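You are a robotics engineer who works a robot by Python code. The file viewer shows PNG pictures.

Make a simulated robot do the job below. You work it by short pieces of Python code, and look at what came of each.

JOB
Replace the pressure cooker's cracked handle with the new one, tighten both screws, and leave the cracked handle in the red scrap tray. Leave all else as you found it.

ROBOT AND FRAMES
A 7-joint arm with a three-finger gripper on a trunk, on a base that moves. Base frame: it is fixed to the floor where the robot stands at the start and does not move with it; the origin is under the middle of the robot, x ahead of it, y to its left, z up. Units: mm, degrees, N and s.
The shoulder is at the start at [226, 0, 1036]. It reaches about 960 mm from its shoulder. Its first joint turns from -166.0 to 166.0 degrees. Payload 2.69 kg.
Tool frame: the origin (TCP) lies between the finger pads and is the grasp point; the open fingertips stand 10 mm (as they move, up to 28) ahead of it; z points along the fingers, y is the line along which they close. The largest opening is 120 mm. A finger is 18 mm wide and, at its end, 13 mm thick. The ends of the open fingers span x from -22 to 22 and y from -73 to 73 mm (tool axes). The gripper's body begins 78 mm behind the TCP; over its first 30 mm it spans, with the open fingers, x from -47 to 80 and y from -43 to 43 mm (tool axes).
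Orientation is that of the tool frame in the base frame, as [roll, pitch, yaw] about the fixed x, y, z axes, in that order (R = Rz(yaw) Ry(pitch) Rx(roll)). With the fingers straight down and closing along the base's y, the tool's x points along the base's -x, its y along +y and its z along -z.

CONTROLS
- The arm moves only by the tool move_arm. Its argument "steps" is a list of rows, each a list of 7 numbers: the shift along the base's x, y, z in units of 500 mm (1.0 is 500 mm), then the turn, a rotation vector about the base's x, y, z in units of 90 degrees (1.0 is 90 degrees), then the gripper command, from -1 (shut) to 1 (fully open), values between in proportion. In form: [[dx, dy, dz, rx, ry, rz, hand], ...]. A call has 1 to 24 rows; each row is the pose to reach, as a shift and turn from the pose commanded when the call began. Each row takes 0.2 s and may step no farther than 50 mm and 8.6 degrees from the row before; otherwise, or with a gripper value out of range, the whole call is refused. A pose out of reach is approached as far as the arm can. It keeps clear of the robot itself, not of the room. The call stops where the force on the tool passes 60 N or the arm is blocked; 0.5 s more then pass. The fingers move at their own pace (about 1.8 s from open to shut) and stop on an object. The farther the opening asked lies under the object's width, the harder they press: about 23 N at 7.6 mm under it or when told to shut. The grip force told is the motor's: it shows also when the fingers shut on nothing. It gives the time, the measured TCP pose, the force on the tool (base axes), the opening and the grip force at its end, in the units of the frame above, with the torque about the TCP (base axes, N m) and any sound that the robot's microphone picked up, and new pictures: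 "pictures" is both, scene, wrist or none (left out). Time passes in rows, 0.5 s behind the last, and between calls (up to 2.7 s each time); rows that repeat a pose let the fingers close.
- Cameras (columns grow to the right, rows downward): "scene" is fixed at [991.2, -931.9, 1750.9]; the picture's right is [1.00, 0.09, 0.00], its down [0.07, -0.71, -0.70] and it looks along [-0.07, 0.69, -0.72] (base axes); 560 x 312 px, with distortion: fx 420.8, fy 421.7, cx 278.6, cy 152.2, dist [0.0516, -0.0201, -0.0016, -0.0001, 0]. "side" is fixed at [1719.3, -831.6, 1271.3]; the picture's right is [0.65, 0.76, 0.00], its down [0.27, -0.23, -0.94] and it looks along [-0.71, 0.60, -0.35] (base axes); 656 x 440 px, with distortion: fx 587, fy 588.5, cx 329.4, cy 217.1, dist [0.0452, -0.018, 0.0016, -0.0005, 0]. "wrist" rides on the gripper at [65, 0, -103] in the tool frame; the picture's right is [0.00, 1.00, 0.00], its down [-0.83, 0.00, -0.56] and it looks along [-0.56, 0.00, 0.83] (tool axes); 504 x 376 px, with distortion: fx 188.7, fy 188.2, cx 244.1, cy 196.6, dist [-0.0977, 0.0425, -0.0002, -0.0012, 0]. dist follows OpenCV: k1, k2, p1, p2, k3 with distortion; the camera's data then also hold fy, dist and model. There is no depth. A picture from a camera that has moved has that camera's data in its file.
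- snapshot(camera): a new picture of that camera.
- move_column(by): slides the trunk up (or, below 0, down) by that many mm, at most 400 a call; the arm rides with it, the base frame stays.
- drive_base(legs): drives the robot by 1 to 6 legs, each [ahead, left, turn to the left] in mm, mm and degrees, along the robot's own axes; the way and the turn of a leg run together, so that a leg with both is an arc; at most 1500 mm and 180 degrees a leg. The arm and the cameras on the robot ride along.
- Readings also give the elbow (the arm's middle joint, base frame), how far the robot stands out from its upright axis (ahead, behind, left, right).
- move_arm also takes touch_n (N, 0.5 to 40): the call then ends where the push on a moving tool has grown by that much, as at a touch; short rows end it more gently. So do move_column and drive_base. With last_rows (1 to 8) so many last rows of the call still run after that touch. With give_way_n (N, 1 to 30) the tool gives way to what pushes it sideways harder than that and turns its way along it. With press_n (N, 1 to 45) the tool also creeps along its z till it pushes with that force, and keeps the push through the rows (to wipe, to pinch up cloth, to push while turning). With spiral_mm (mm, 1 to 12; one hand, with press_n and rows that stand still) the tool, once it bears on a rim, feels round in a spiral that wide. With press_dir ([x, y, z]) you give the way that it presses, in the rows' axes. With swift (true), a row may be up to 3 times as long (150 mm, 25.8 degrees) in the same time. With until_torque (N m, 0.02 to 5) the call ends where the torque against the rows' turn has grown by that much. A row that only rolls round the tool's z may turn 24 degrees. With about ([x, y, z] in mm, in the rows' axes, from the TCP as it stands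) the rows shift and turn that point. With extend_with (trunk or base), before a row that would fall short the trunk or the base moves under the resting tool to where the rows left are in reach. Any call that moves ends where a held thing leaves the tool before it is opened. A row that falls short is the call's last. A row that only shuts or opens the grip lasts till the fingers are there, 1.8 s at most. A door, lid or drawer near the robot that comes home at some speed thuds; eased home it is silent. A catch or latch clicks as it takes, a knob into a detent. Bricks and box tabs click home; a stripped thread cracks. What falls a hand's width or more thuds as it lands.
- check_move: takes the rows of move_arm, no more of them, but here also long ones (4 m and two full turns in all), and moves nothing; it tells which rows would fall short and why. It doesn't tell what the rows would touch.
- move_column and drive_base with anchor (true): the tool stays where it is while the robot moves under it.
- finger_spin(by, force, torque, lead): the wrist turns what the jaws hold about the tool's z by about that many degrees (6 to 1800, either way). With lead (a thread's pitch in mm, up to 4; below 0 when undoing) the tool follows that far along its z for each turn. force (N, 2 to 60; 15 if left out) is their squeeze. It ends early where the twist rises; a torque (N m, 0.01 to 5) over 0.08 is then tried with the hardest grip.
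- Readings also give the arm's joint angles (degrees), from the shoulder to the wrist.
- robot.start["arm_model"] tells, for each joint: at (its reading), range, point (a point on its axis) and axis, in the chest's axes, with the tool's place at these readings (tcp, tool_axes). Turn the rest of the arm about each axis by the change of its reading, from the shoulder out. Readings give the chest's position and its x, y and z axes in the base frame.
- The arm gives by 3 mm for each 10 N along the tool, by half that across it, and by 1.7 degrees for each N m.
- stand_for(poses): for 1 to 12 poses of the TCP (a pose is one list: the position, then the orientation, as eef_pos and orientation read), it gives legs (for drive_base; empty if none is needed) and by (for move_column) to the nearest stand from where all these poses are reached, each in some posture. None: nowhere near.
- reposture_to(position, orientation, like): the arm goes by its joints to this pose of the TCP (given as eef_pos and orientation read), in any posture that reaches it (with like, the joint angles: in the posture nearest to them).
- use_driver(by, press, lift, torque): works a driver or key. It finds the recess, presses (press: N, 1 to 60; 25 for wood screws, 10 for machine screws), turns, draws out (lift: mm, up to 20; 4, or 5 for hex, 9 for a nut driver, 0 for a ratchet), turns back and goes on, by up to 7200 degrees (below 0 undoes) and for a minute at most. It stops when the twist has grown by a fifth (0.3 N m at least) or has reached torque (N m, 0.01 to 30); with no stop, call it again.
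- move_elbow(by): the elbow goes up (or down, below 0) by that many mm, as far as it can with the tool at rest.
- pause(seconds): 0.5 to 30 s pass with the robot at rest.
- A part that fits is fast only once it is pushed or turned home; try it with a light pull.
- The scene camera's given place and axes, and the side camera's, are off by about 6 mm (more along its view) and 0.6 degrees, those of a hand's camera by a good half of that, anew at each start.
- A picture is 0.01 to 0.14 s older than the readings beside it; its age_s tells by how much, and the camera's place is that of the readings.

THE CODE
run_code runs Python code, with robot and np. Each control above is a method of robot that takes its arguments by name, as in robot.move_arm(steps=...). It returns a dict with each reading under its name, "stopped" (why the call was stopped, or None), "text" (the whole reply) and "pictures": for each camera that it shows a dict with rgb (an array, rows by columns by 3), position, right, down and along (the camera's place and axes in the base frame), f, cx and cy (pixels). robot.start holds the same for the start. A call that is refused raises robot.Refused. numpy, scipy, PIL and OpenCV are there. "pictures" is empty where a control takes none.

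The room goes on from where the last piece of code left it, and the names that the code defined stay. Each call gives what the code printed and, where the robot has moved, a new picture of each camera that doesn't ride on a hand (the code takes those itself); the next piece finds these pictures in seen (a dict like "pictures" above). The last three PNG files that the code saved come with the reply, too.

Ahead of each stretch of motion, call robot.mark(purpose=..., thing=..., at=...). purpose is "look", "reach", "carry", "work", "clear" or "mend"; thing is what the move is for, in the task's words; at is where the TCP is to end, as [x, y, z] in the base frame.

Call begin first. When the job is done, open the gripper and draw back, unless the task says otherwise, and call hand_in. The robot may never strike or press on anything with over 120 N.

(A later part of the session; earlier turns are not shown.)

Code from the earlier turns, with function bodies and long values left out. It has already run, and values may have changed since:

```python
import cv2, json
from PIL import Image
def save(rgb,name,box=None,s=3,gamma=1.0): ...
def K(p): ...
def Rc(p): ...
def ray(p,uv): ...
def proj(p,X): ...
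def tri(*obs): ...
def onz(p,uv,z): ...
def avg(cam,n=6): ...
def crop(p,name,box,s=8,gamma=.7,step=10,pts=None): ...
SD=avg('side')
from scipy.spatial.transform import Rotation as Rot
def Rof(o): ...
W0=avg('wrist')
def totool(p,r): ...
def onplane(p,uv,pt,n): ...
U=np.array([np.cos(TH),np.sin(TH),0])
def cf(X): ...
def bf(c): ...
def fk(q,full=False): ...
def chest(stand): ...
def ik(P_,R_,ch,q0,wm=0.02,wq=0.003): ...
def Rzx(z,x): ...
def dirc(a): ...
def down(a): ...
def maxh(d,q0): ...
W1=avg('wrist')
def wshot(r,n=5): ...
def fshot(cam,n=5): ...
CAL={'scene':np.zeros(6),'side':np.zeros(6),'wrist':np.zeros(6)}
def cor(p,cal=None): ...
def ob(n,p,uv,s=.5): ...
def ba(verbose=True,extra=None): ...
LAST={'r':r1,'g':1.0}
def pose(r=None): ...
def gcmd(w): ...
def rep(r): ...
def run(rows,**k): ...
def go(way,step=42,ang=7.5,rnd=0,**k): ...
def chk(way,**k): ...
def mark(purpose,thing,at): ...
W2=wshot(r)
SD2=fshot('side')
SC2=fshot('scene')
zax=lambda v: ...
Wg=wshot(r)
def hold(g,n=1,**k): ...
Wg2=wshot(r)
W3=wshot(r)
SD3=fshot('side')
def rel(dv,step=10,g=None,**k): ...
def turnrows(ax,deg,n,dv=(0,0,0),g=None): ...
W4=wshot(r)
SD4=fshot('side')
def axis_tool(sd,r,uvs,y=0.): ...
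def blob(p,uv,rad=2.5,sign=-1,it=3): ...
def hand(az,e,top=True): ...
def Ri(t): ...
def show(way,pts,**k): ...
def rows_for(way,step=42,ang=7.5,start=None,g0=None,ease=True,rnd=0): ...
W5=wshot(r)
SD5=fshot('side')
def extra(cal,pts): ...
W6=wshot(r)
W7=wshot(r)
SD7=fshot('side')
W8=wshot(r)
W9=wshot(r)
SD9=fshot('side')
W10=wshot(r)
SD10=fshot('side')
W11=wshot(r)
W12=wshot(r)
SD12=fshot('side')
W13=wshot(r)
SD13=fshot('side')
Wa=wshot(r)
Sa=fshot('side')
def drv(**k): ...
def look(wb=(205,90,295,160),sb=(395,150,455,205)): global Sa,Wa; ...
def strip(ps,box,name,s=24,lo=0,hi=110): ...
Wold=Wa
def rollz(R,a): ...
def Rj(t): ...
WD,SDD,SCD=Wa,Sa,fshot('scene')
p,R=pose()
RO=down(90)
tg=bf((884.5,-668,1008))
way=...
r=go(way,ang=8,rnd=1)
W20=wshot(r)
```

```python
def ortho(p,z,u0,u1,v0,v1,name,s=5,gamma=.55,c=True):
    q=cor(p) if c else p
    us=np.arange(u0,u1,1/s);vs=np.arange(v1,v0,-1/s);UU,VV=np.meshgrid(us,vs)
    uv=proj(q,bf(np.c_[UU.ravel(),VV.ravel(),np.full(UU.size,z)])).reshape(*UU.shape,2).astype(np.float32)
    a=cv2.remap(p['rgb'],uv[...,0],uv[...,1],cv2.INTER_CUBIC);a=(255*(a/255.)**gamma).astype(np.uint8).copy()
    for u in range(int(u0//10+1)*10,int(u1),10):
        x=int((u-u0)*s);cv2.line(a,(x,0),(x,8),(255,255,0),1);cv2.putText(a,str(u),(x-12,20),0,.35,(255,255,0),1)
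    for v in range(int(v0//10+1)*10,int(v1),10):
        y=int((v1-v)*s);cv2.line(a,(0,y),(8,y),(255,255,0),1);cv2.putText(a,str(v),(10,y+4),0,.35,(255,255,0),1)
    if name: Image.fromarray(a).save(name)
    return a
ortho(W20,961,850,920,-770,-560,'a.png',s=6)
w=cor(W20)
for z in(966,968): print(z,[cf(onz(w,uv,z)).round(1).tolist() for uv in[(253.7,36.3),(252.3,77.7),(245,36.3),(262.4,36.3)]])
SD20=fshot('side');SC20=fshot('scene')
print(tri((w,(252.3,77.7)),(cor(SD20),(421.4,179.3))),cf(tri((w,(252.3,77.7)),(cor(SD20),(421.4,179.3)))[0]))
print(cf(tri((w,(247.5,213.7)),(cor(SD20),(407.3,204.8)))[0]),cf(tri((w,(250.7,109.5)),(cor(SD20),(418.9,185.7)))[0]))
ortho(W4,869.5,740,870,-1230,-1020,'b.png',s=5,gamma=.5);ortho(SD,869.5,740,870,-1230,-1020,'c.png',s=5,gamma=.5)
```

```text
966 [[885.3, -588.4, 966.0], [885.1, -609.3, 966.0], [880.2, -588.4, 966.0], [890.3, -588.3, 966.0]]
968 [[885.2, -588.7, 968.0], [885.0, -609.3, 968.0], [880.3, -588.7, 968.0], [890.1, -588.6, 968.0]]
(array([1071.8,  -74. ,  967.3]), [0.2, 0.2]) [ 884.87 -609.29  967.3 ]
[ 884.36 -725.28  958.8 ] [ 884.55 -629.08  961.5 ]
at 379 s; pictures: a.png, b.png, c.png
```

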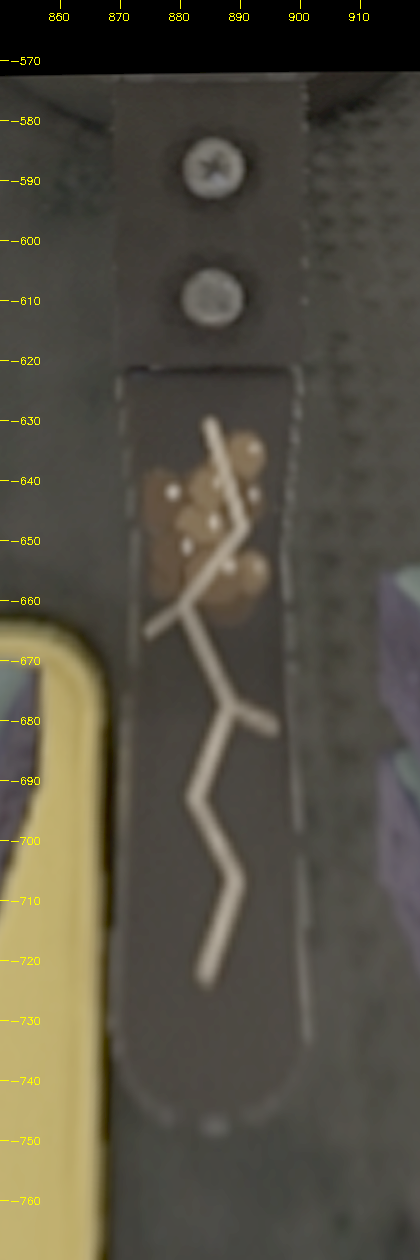

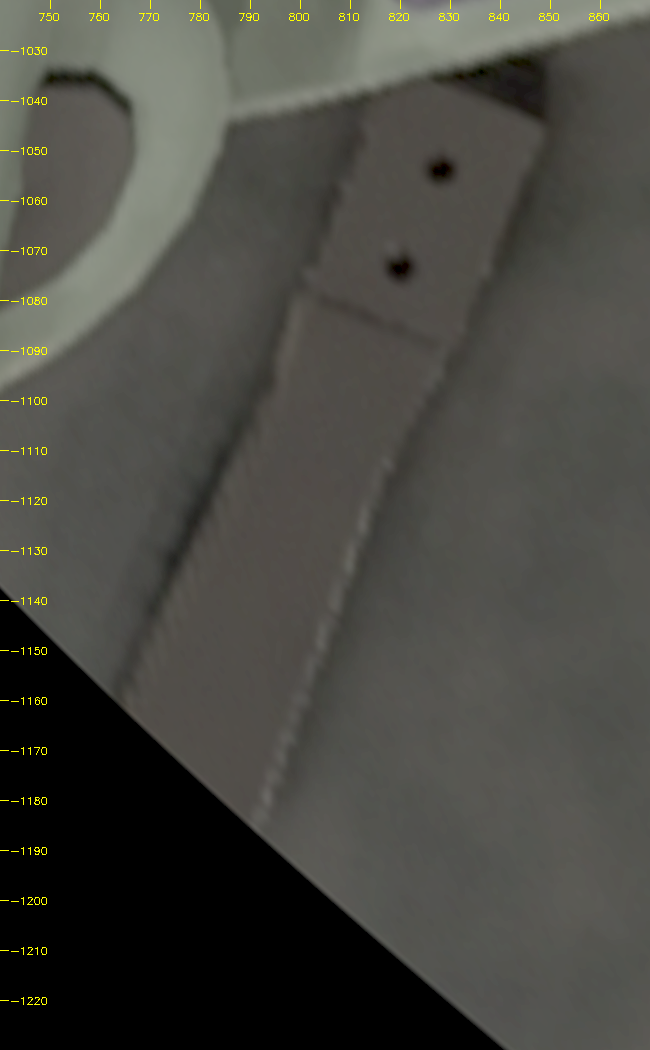

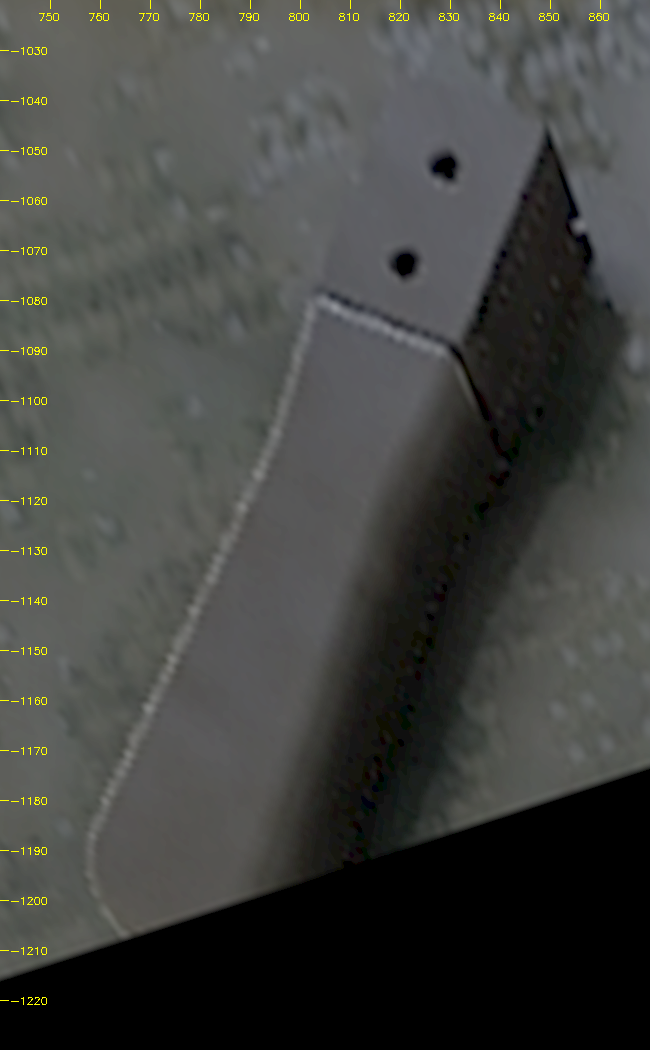

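```python
tg=bf((885,-655,970))
mark('reach','cracked handle',tg)
r=go([(tg+[0,0,14],RO,gcmd(40)),(tg,RO,None)],step=16)
r=hold(-1,2)
W21=wshot(r);SD21=fshot('side');r21=r
mark('work','cracked handle',tg+bf((0,-55,0)))
r=rel(bf((0,-5,0)),step=1.7,touch_n=2.5)
W22=wshot(r);SD22=fshot('side');r22=r
a=ortho(W21,961,850,920,-680,-555,None,s=7);b=ortho(W22,961,850,920,-680,-555,None,s=7);Image.fromarray(np.hstack([a,b])).save('a.png')
save(W22['rgb'],'b.png',s=2.5,gamma=.6)
```

```text
t 380.7 stop None | cf [ 884.7 -654.6  971.4] z [ 0.  0. -1.] xang 89.8 | F [-0.4 -0.1  0.3] T [ 0.03 -0.02 -0.01] | w 39.7 0.1 | q [-58.8, 105.2, 76.3, 105.0, -108.2, -98.9, 30.6]
   > joints allow a turn about the tool's z of: [140.0, -210.0]
t 381.6 stop None | cf [ 884.7 -654.6  971.3] z [ 0.  0. -1.] xang 89.8 | F [-0.6 -0.2  0.5] T [ 0.02  0.01 -0.01] | w 33.3 22.5 | q [-58.8, 105.1, 76.4, 105.0, -108.2, -99.0, 30.6]
   > mean force: [-0.14, -0.52, 0.14]
   > joints allow a turn about the tool's z of: [140.0, -210.0]
t 382.6 stop stopped in row 3: the force on the tool changed by as much as was asked; the commanded pose now lies on the row's line, as far along as the tool got | cf [ 883.9 -655.4  972. ] z [ 0.    0.01 -1.  ] xang 89.8 | F [-0.2  0.4  0.1] T [-0.01  0.02 -0.01] | w 33.3 23.1 | q [-58.7, 105.1, 76.3, 105.0, -108.1, -99.0, 30.5]
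   > joints allow a turn about the tool's z of: [140.0, -210.0]
   > stopped in row 3: the force on the tool changed by as much as was asked; the commanded pose now lies on the row's line, as far along as the tool got
at 383 s; pictures: scene, side, a.png, b.png
```

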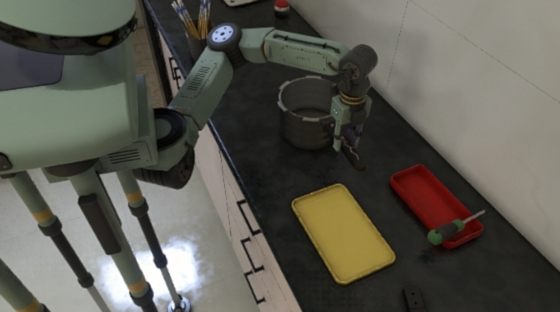

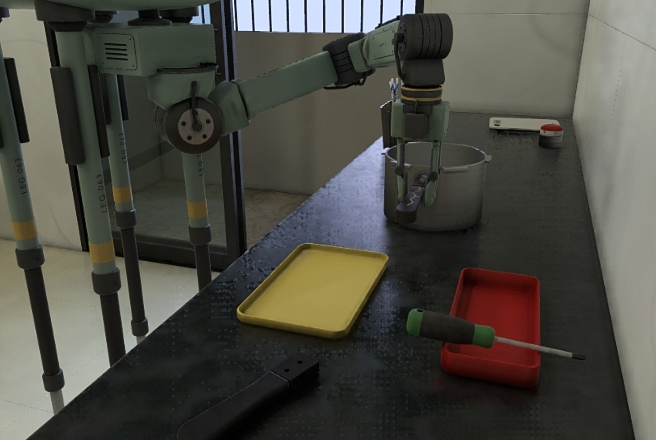

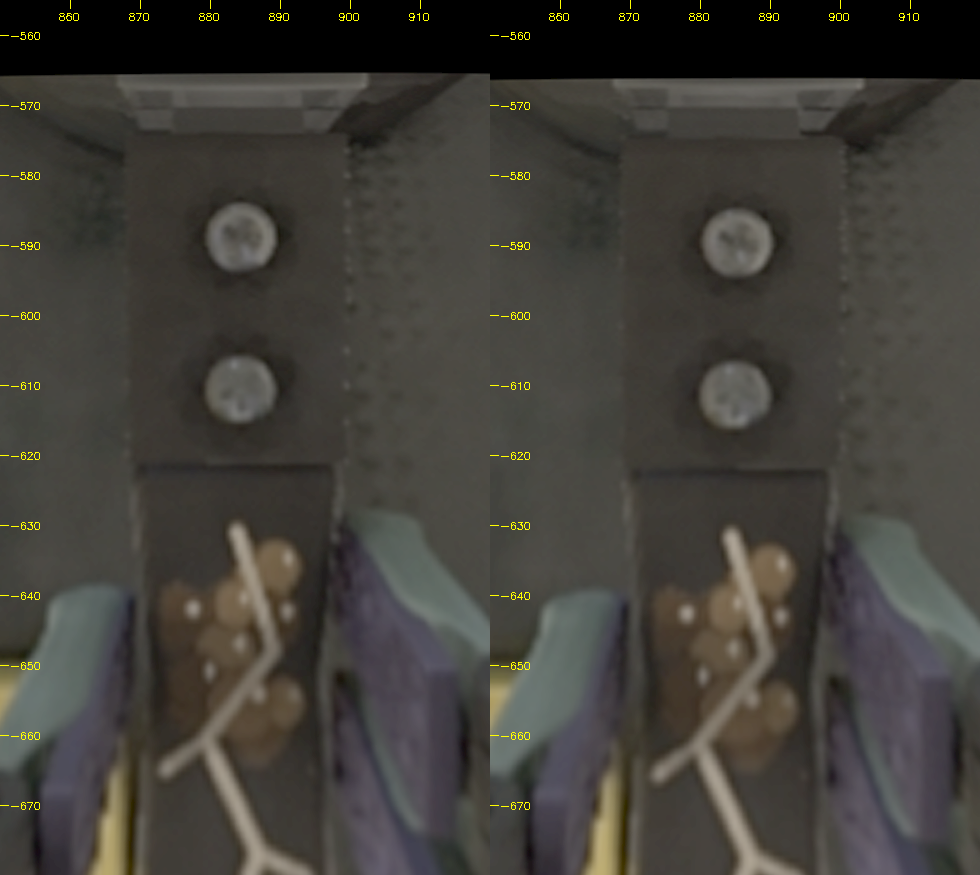

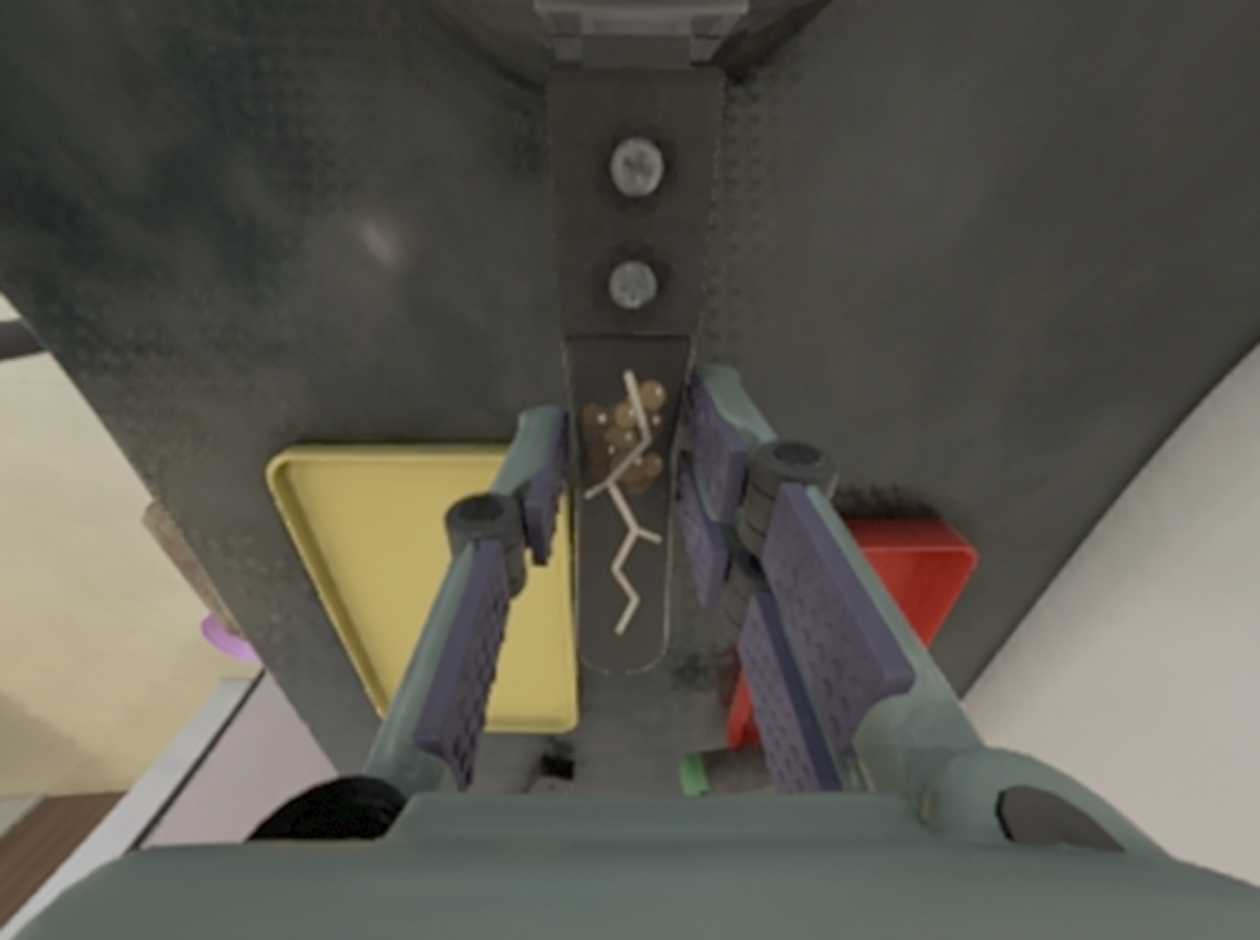

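```python
r=run([list(bf((0,0,.9))/500)+list(-U*.6/90)+[-1]]*3)
r=rel(bf((0,-4,0)),step=1.,touch_n=3.5)
W23=wshot(r);r23=r
a=ortho(W22,961,850,920,-680,-555,None,s=7);b=ortho(W23,961,850,920,-680,-555,None,s=7);Image.fromarray(np.hstack([a,b])).save('a.png')
strip([W22,W23],(205,0,305,140),'b.png',s=7,hi=140)
```

```text
t 383.3 stop None | cf [ 884.4 -653.9  970.7] z [ 0.01 -0.01 -1.  ] xang 89.8 | F [-0.2 -1.1 -1. ] T [0.05 0.02 0.  ] | w 33.3 22.3 | q [-59.1, 104.8, 76.0, 105.2, -108.1, -98.7, 30.8]
   > mean force: [0.14, 0.1, -1.27]
   > joints allow a turn about the tool's z of: [140.0, -210.0]
t 384.8 stop stopped in row 4: the force on the tool changed by as much as was asked; the commanded pose now lies on the row's line, as far along as the tool got | cf [ 885.  -656.3  972.4] z [ 0. -0. -1.] xang 90.0 | F [-0.2  0.8 -0.2] T [0.06 0.03 0.  ] | w 33.3 22.9 | q [-58.7, 104.9, 76.1, 105.1, -108.1, -98.9, 30.2]
   > joints allow a turn about the tool's z of: [140.0, -210.0]
   > stopped in row 4: the force on the tool changed by as much as was asked; the commanded pose now lies on the row's line, as far along as the tool got
at 385 s; pictures: scene, side, a.png, b.png
```

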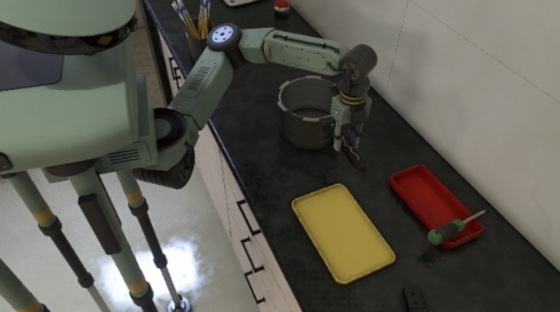

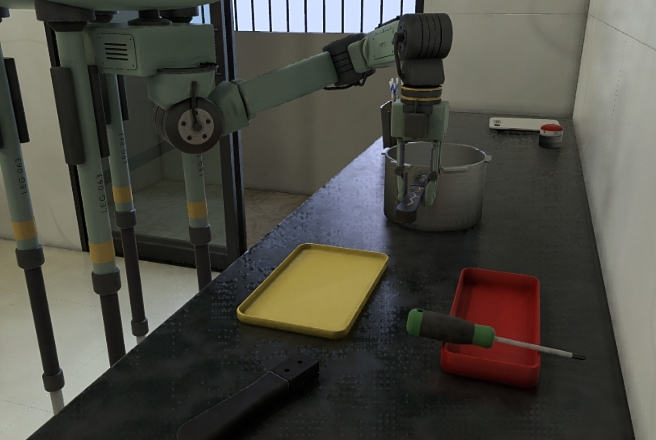

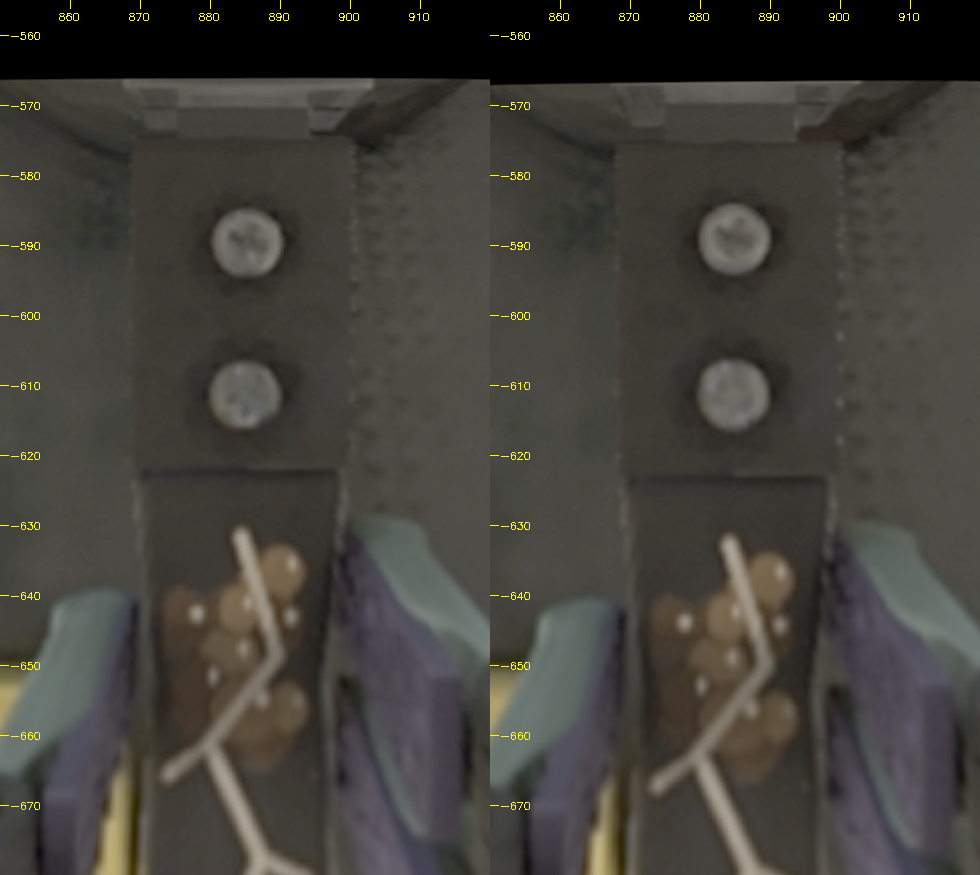

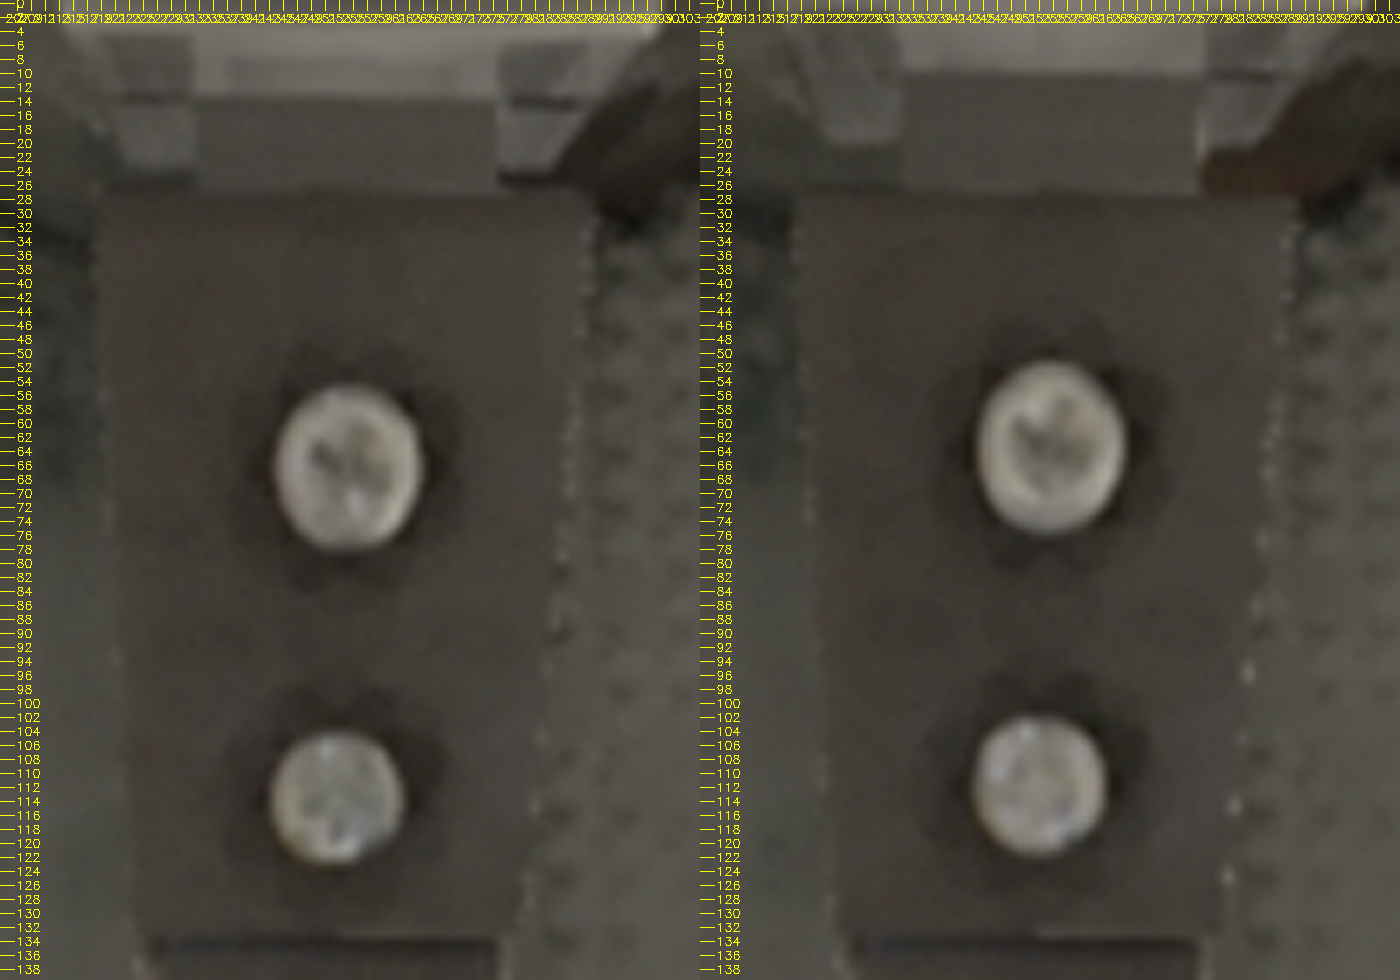

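```python
p,R=pose();RK=down(60)
S2=bf((884.9,-609.3,967.5));S1=bf((885.1,-588.5,967.5))
mark('reach','screws',S2+[0,0,22])
r=go([(p+bf((0,.7,0)),None,gcmd(42))]);
r=go([(p+[0,0,20],None,None),(bf((885,-645,1003)),down(80),gcmd(17)),(S2+[0,0,33],RK,None)],step=18,ang=6)
def look2(box=(200,120,300,240),s=8,g=.6):
    global Wa
    Wa=wshot(LAST['r']);p,R=pose()
    crop(Wa,'a.png',box,s=s,gamma=g,pts=proj(cor(Wa),[p+R@np.array([0,0,z]) for z in(27,33)]))
look2();save(Wa['rgb'],'b.png',s=2.5,gamma=.6)
```

```text
t 385.3 stop None | cf [ 885.  -656.4  972.5] z [ 0. -0. -1.] xang 90.0 | F [0.4 0.1 0. ] T [0.   0.   0.01] | w 42.4 0.0 | q [-58.7, 104.9, 76.1, 105.1, -108.1, -98.9, 30.2]
   > joints allow a turn about the tool's z of: [140.0, -210.0]
t 387.3 stop None | cf [ 882.8 -608.4  999.4] z [-0.   -0.01 -1.  ] xang 59.9 | F [ 1.  -0.5 -0.4] T [0.01 0.   0.01] | w 17.2 0.0 | q [-64.1, 105.2, 72.4, 103.2, -109.8, -102.8, 66.2]
   > joints allow a turn about the tool's z of: [110.0, -240.0]
at 387 s; pictures: scene, side, a.png, b.png
```

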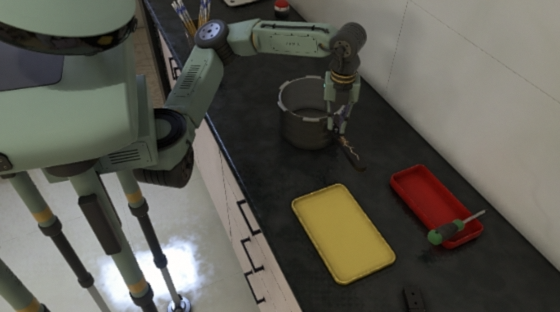

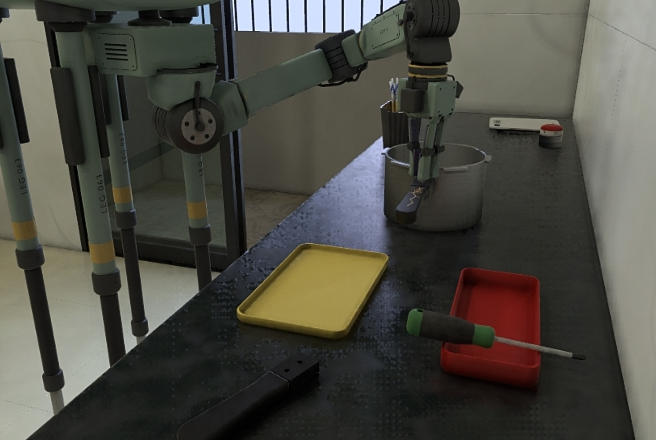

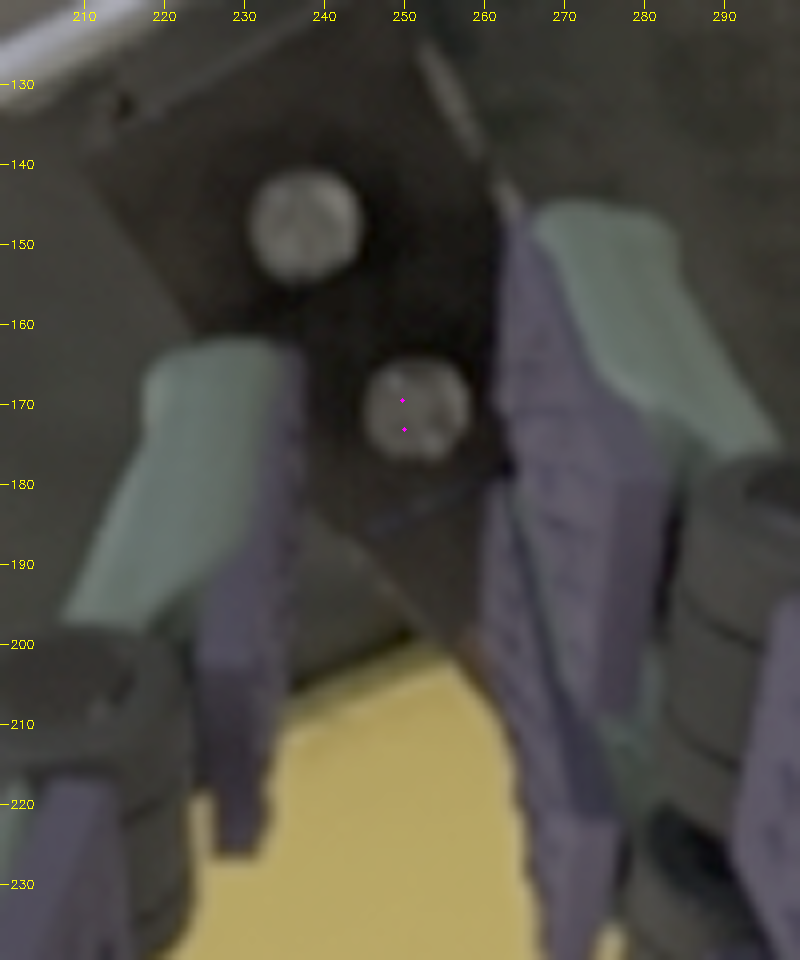

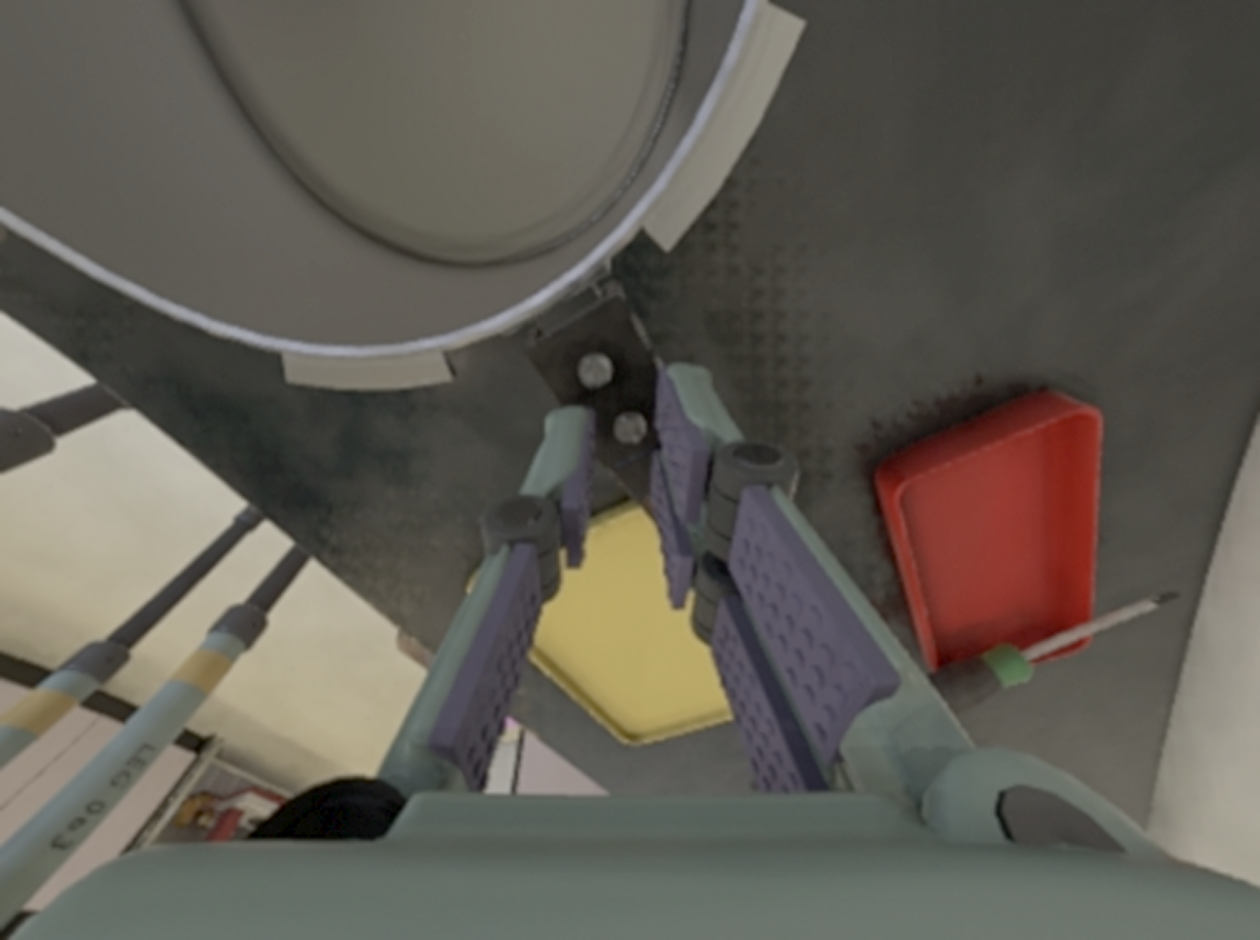

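```python
def wtool(W=None):
    W=W or Wa;q=cor(W);R,t=W['Rt'],W['tcp'];q=dict(q);q['position']=R.T@(q['position']-t)
    for k in('right','down','along'): q[k]=R.T@q[k]
    return q
WTC=wtool(Wa);print(WTC['position'])
def tl(uv,z): return onplane(WTC,uv,[0,0,z],[0,0,1]).round(2)
print(tl((251.6,170.6),33.5),tl((237.7,147.6),33.5))
def trel(d,step=6,**k): return rel(pose()[1]@np.array(d,float),step=step,**k)
r=trel((-1.1,1.0,10.3),step=4,touch_n=3)
look2()
```

```text
[ 62.84  -4.95 -97.11]
[-1.08  1.42 33.5 ] [17.09 -9.02 33.5 ]
t 388.2 stop None | cf [ 884.1 -610.9  990.1] z [-0.01 -0.01 -1.  ] xang 60.0 | F [0.5 0.6 0.2] T [ 0.01  0.02 -0.01] | w 17.2 0.1 | q [-63.8, 104.4, 73.2, 103.9, -108.9, -102.1, 65.6]
   > joints allow a turn about the tool's z of: [110.0, -240.0]
at 388 s; pictures: scene, side, a.png
```

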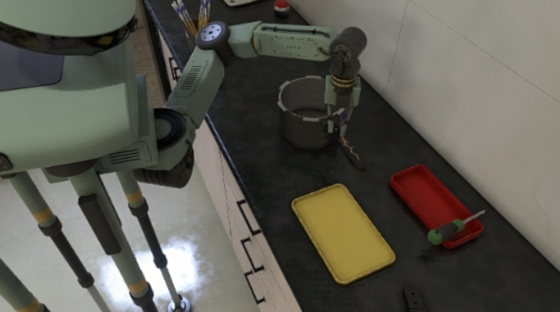

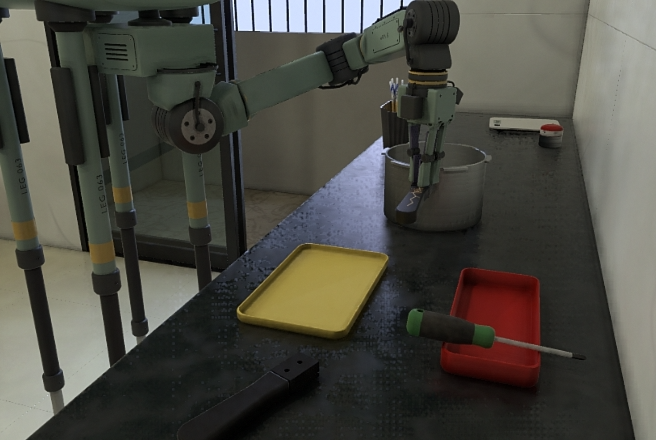

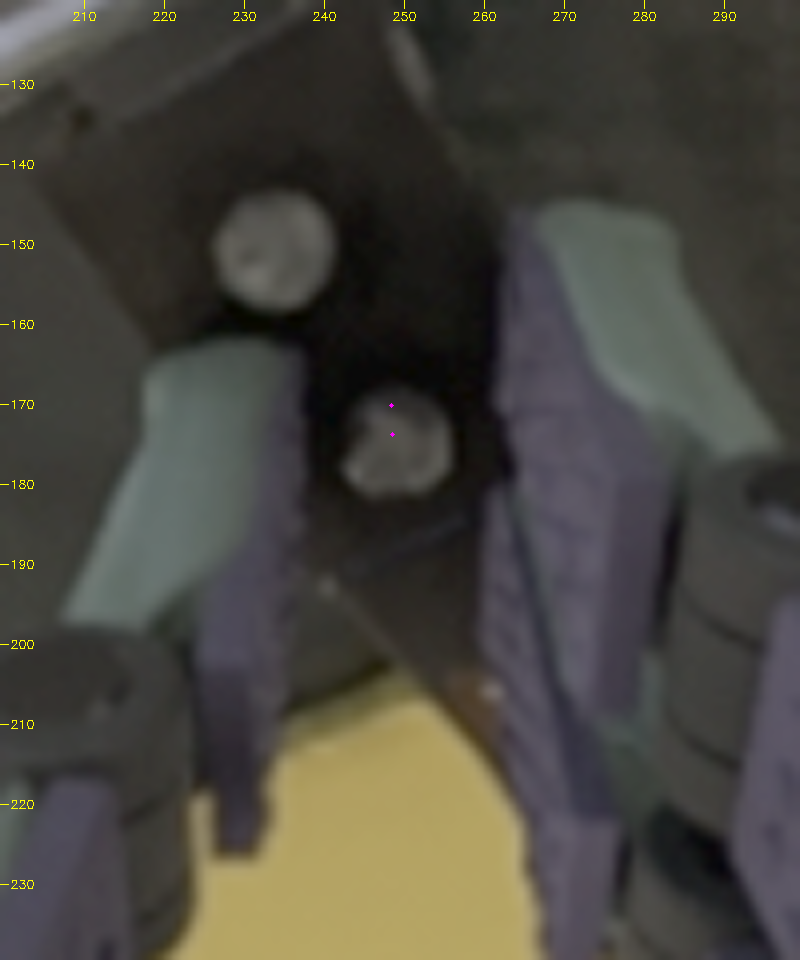

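```python
allW=[W0,W1,W2,Wg,Wg2,W3,W4,W5,W6,W7,W8,W9,W10,W11,W12,W13,W20,W21,W22,W23,Wa]
ps=[];rs=[]
for w_ in allW:
    ps.append(w_['Rt'].T@(w_['position']-w_['tcp']));rs.append(Rot.from_matrix(w_['Rt'].T@Rc(w_).T))
ps=np.array(ps);print(ps.mean(0),ps.std(0));rm=Rot.concatenate(rs).mean();print(rm.as_matrix().T,[np.round(np.degrees((x*rm.inv()).magnitude()),2) for x in rs])
for w_ in(Wg,Wg2,W8,W9,W21,W22,W23): print(cf(w_['position']).round(2),cf(w_['tcp']).round(2))
print([robot.snapshot(camera='wrist')['pictures']['wrist']['position'] for i in range(3)])
```

```text
[  64.59   -0.31 -102.89] [0.95 0.97 0.72]
[[ 0.    1.    0.  ]
 [-0.83  0.   -0.56]
 [-0.56  0.    0.83]] [np.float64(0.11), np.float64(0.21), np.float64(0.11), np.float64(0.1), np.float64(0.12), np.float64(0.14), np.float64(0.24), np.float64(0.12), np.float64(0.08), np.float64(0.15), np.float64(0.16), np.float64(0.28), np.float64(0.24), np.float64(0.13), np.float64(0.26), np.float64(0.07), np.float64(0.08), np.float64(0.15), np.float64(0.15), np.float64(0.1), np.float64(0.08)]
[ 743.83 -727.56  990.  ] [ 744.18 -791.78  887.6 ]
[ 743.74 -727.51  990.2 ] [ 744.18 -791.78  887.8 ]
[ 856.   -985.59  971.  ] [ 950.67 -975.59  896.4 ]
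[ 855.95 -985.68  971.  ] [ 950.52 -975.85  896.5 ]
[ 883.3  -591.51 1074.3 ] [ 884.68 -654.6   971.3 ]
[ 884.18 -592.38 1074.4 ] [ 883.95 -655.44  972.  ]
[ 883.02 -592.39 1075.3 ] [ 884.97 -656.28  972.4 ]
[array([1071.6,  -11.2, 1091.8]), array([1071.6,  -11.2, 1091.8]), array([1071.6,  -11.2, 1091.8])]
at 388 s; pictures: none, as the robot has not moved
```

```python
MP=np.array([65,0,-103.]);MR=rm.as_matrix().T  # rows: right, down, along in tool axes
def fuse(w_):
    if w_.get('fused'): return
    Rb=Rc(w_).T@MR;R=Rot.from_matrix([Rb,w_['Rt']]).mean().as_matrix()
    t=.5*(w_['position']-Rb@MP+w_['tcp']);w_['tcp'],w_['Rt']=t,R;w_['position']=t+R@MP
    w_['right'],w_['down'],w_['along']=MR@R.T;w_['fused']=True
for w_ in allW+[WD,Wold]: fuse(w_)
for s_,w_ in((SD2,W2),(SC2,W2),(SD3,W3),(SD4,W4),(SD5,W5),(SD7,W7),(SD9,W9),(SD10,W10),(SD12,W12),(SD13,W13)): s_['tcp'],s_['Rt']=w_['tcp'],w_['Rt']
def wshot(r,n=5):
    p=avg('wrist',n);p['kind']='wrist';p['tcp']=np.array(r['eef_pos']);p['Rt']=Rof(r['orientation']);fuse(p)
    if r is LAST['r']: LAST['fp']=(r,p['tcp'],p['Rt'])
    return p
def pose(r=None):
    r=r or LAST['r']
    if 'fp' in LAST and LAST['fp'][0] is r: return LAST['fp'][1].copy(),LAST['fp'][2].copy()
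    return np.array(r['eef_pos'],float),Rof(r['orientation'])
ba(False,extra);WTC=wtool(Wa);print(CAL,WTC['position'],cf(Wa['tcp']))
print('head',tl((249.2,174.7),23.3),'thumb',onplane(WTC,(237.7,163),[0,-8.6,0],[0,1,0]),'proj',proj(WTC,[[9,-8.6,26],[-9,-8.6,26],[22,8.6,26],[2.3,8.6,26],[-2.3,8.6,26],[-22,8.6,26]]))
r=hold(gcmd(0),2)
look2();W24=Wa
```

```text
{'scene': array([ 2.38,  1.68, -5.75,  0.16, -0.11,  0.09]), 'side': array([-5.82,  2.99,  3.68,  0.  , -0.24, -0.24]), 'wrist': array([-4.01, -1.87,  5.93,  0.05, -0.13,  0.11])} [ 63.24  -4.   -97.04] [ 883.88 -611.5   989.71]
head [ 1.54  0.14 23.3 ] thumb [ 2.01 -8.6  42.71] proj [[236.92 163.43]
 [237.24 185.44]
 [262.39 145.76]
 [260.82 172.15]
 [260.48 177.76]
 [259.12 199.68]]
t 389.2 stop None | cf [ 883.2 -608.6  989.6] z [-0.01 -0.   -1.  ] xang 60.1 | F [0.  3.  0.2] T [ 0.08 -0.01  0.  ] | w 6.2 22.2 | q [-63.9, 104.4, 73.2, 103.9, -108.8, -102.2, 65.6]
   > mean force: [-0.78, 0.17, -0.16]
   > joints allow a turn about the tool's z of: [110.0, -240.0]
at 389 s; pictures: scene, side, a.png
```

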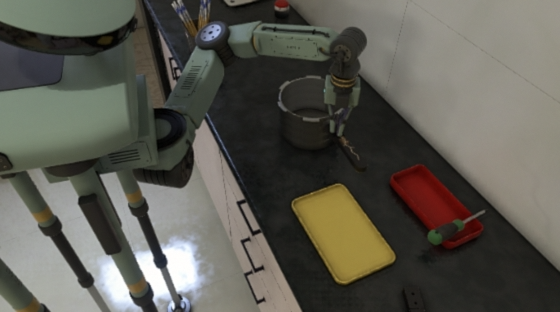

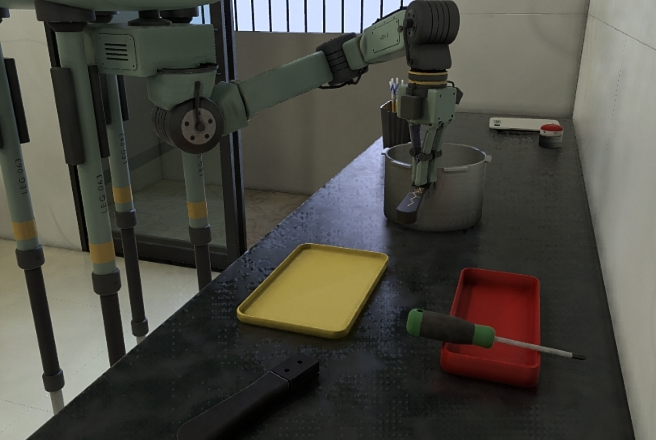

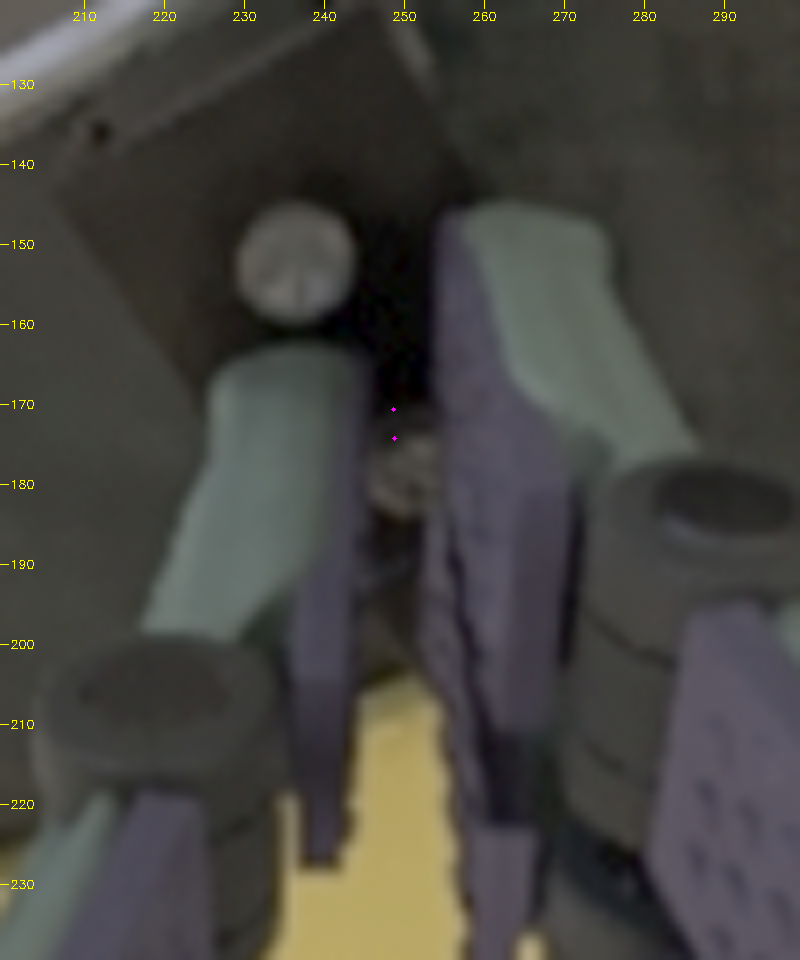

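```python
mark('work','screws',pose()[0]+[0,0,25])
r=rel([0,0,22],step=4,touch_n=5)
look2((210,130,290,210),10,.5)
SDs=fshot('side');SCs=fshot('scene');crop(SDs,'b.png',(400,145,450,195),s=16);crop(SCs,'c.png',(320,105,360,145),s=16)
```

```text
t 390.9 stop None | cf [ 884.4 -609.6 1011.5] z [-0.01 -0.   -1.  ] xang 60.0 | F [ 1.1  0.5 -0.5] T [ 0.    0.   -0.01] | w 4.5 22.3 | q [-63.3, 105.7, 71.2, 102.0, -110.3, -104.3, 66.0]
   > joints allow a turn about the tool's z of: [110.0, -240.0]
at 391 s; pictures: scene, side, a.png, b.png, c.png
```

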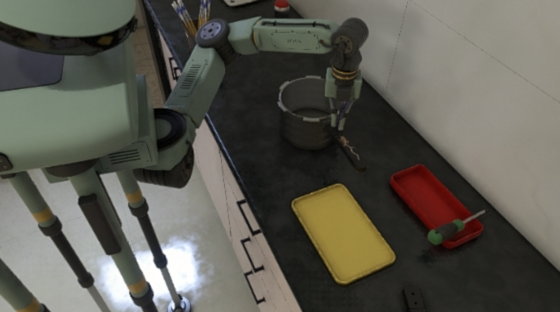

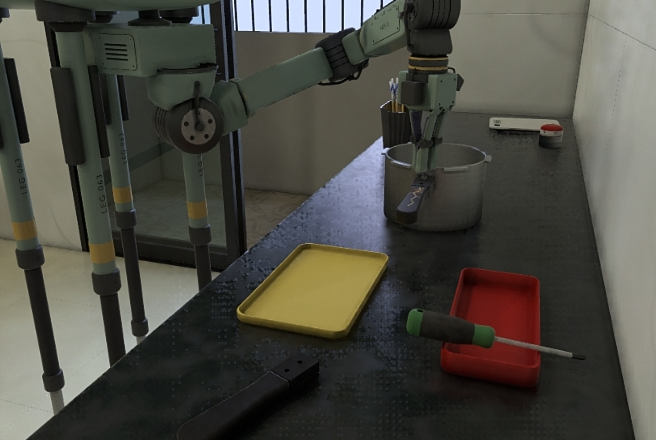

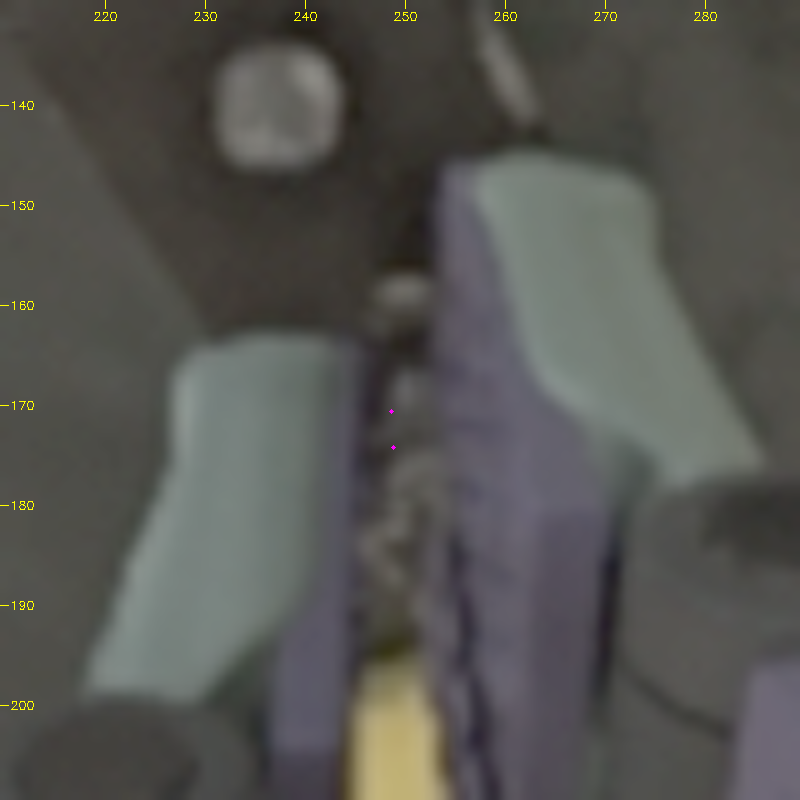

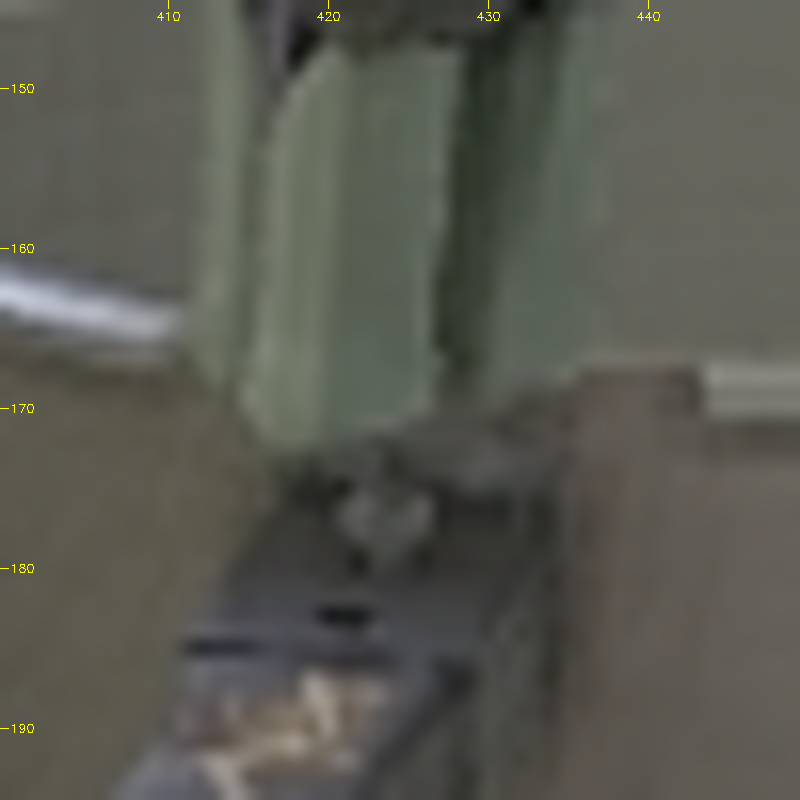

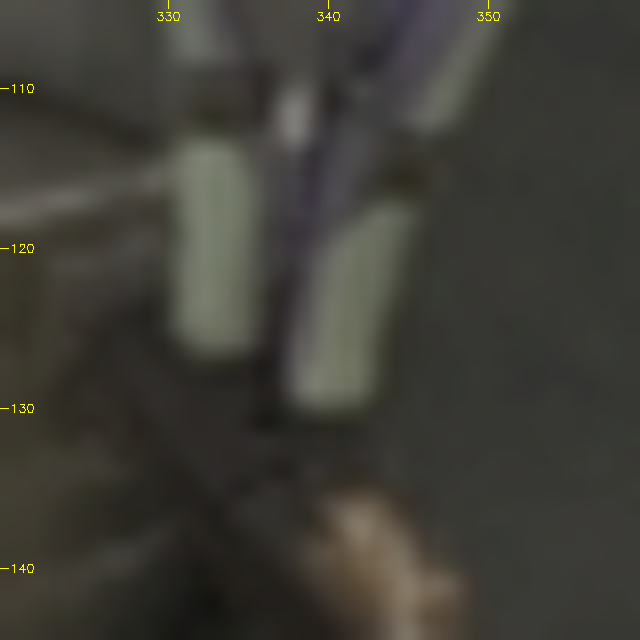

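```python
Wb=wshot(LAST['r'],16)
strip([W24,Wb],(234,150,268,200),'a.png',s=20,hi=90)
S_=fshot('side',16);strip([SD20,S_],(410,160,438,190),'b.png',s=24,hi=90)
print(proj(WTC,[[0,2,z] for z in(22,25,28,32,37,42,50)]))
p,R=pose();print(proj(cor(S_),[p+R@np.array([0,2,z]) for z in(22,26,37,42)]))
```

```text
[[251.81 177.49]
 [251.67 175.54]
 [251.53 173.67]
 [251.35 171.28]
 [251.14 168.44]
 [250.94 165.77]
 [250.64 161.78]]
[[422.44 167.06]
 [422.3  169.3 ]
 [421.91 175.44]
 [421.74 178.21]]
at 391 s; pictures: a.png, b.png
```

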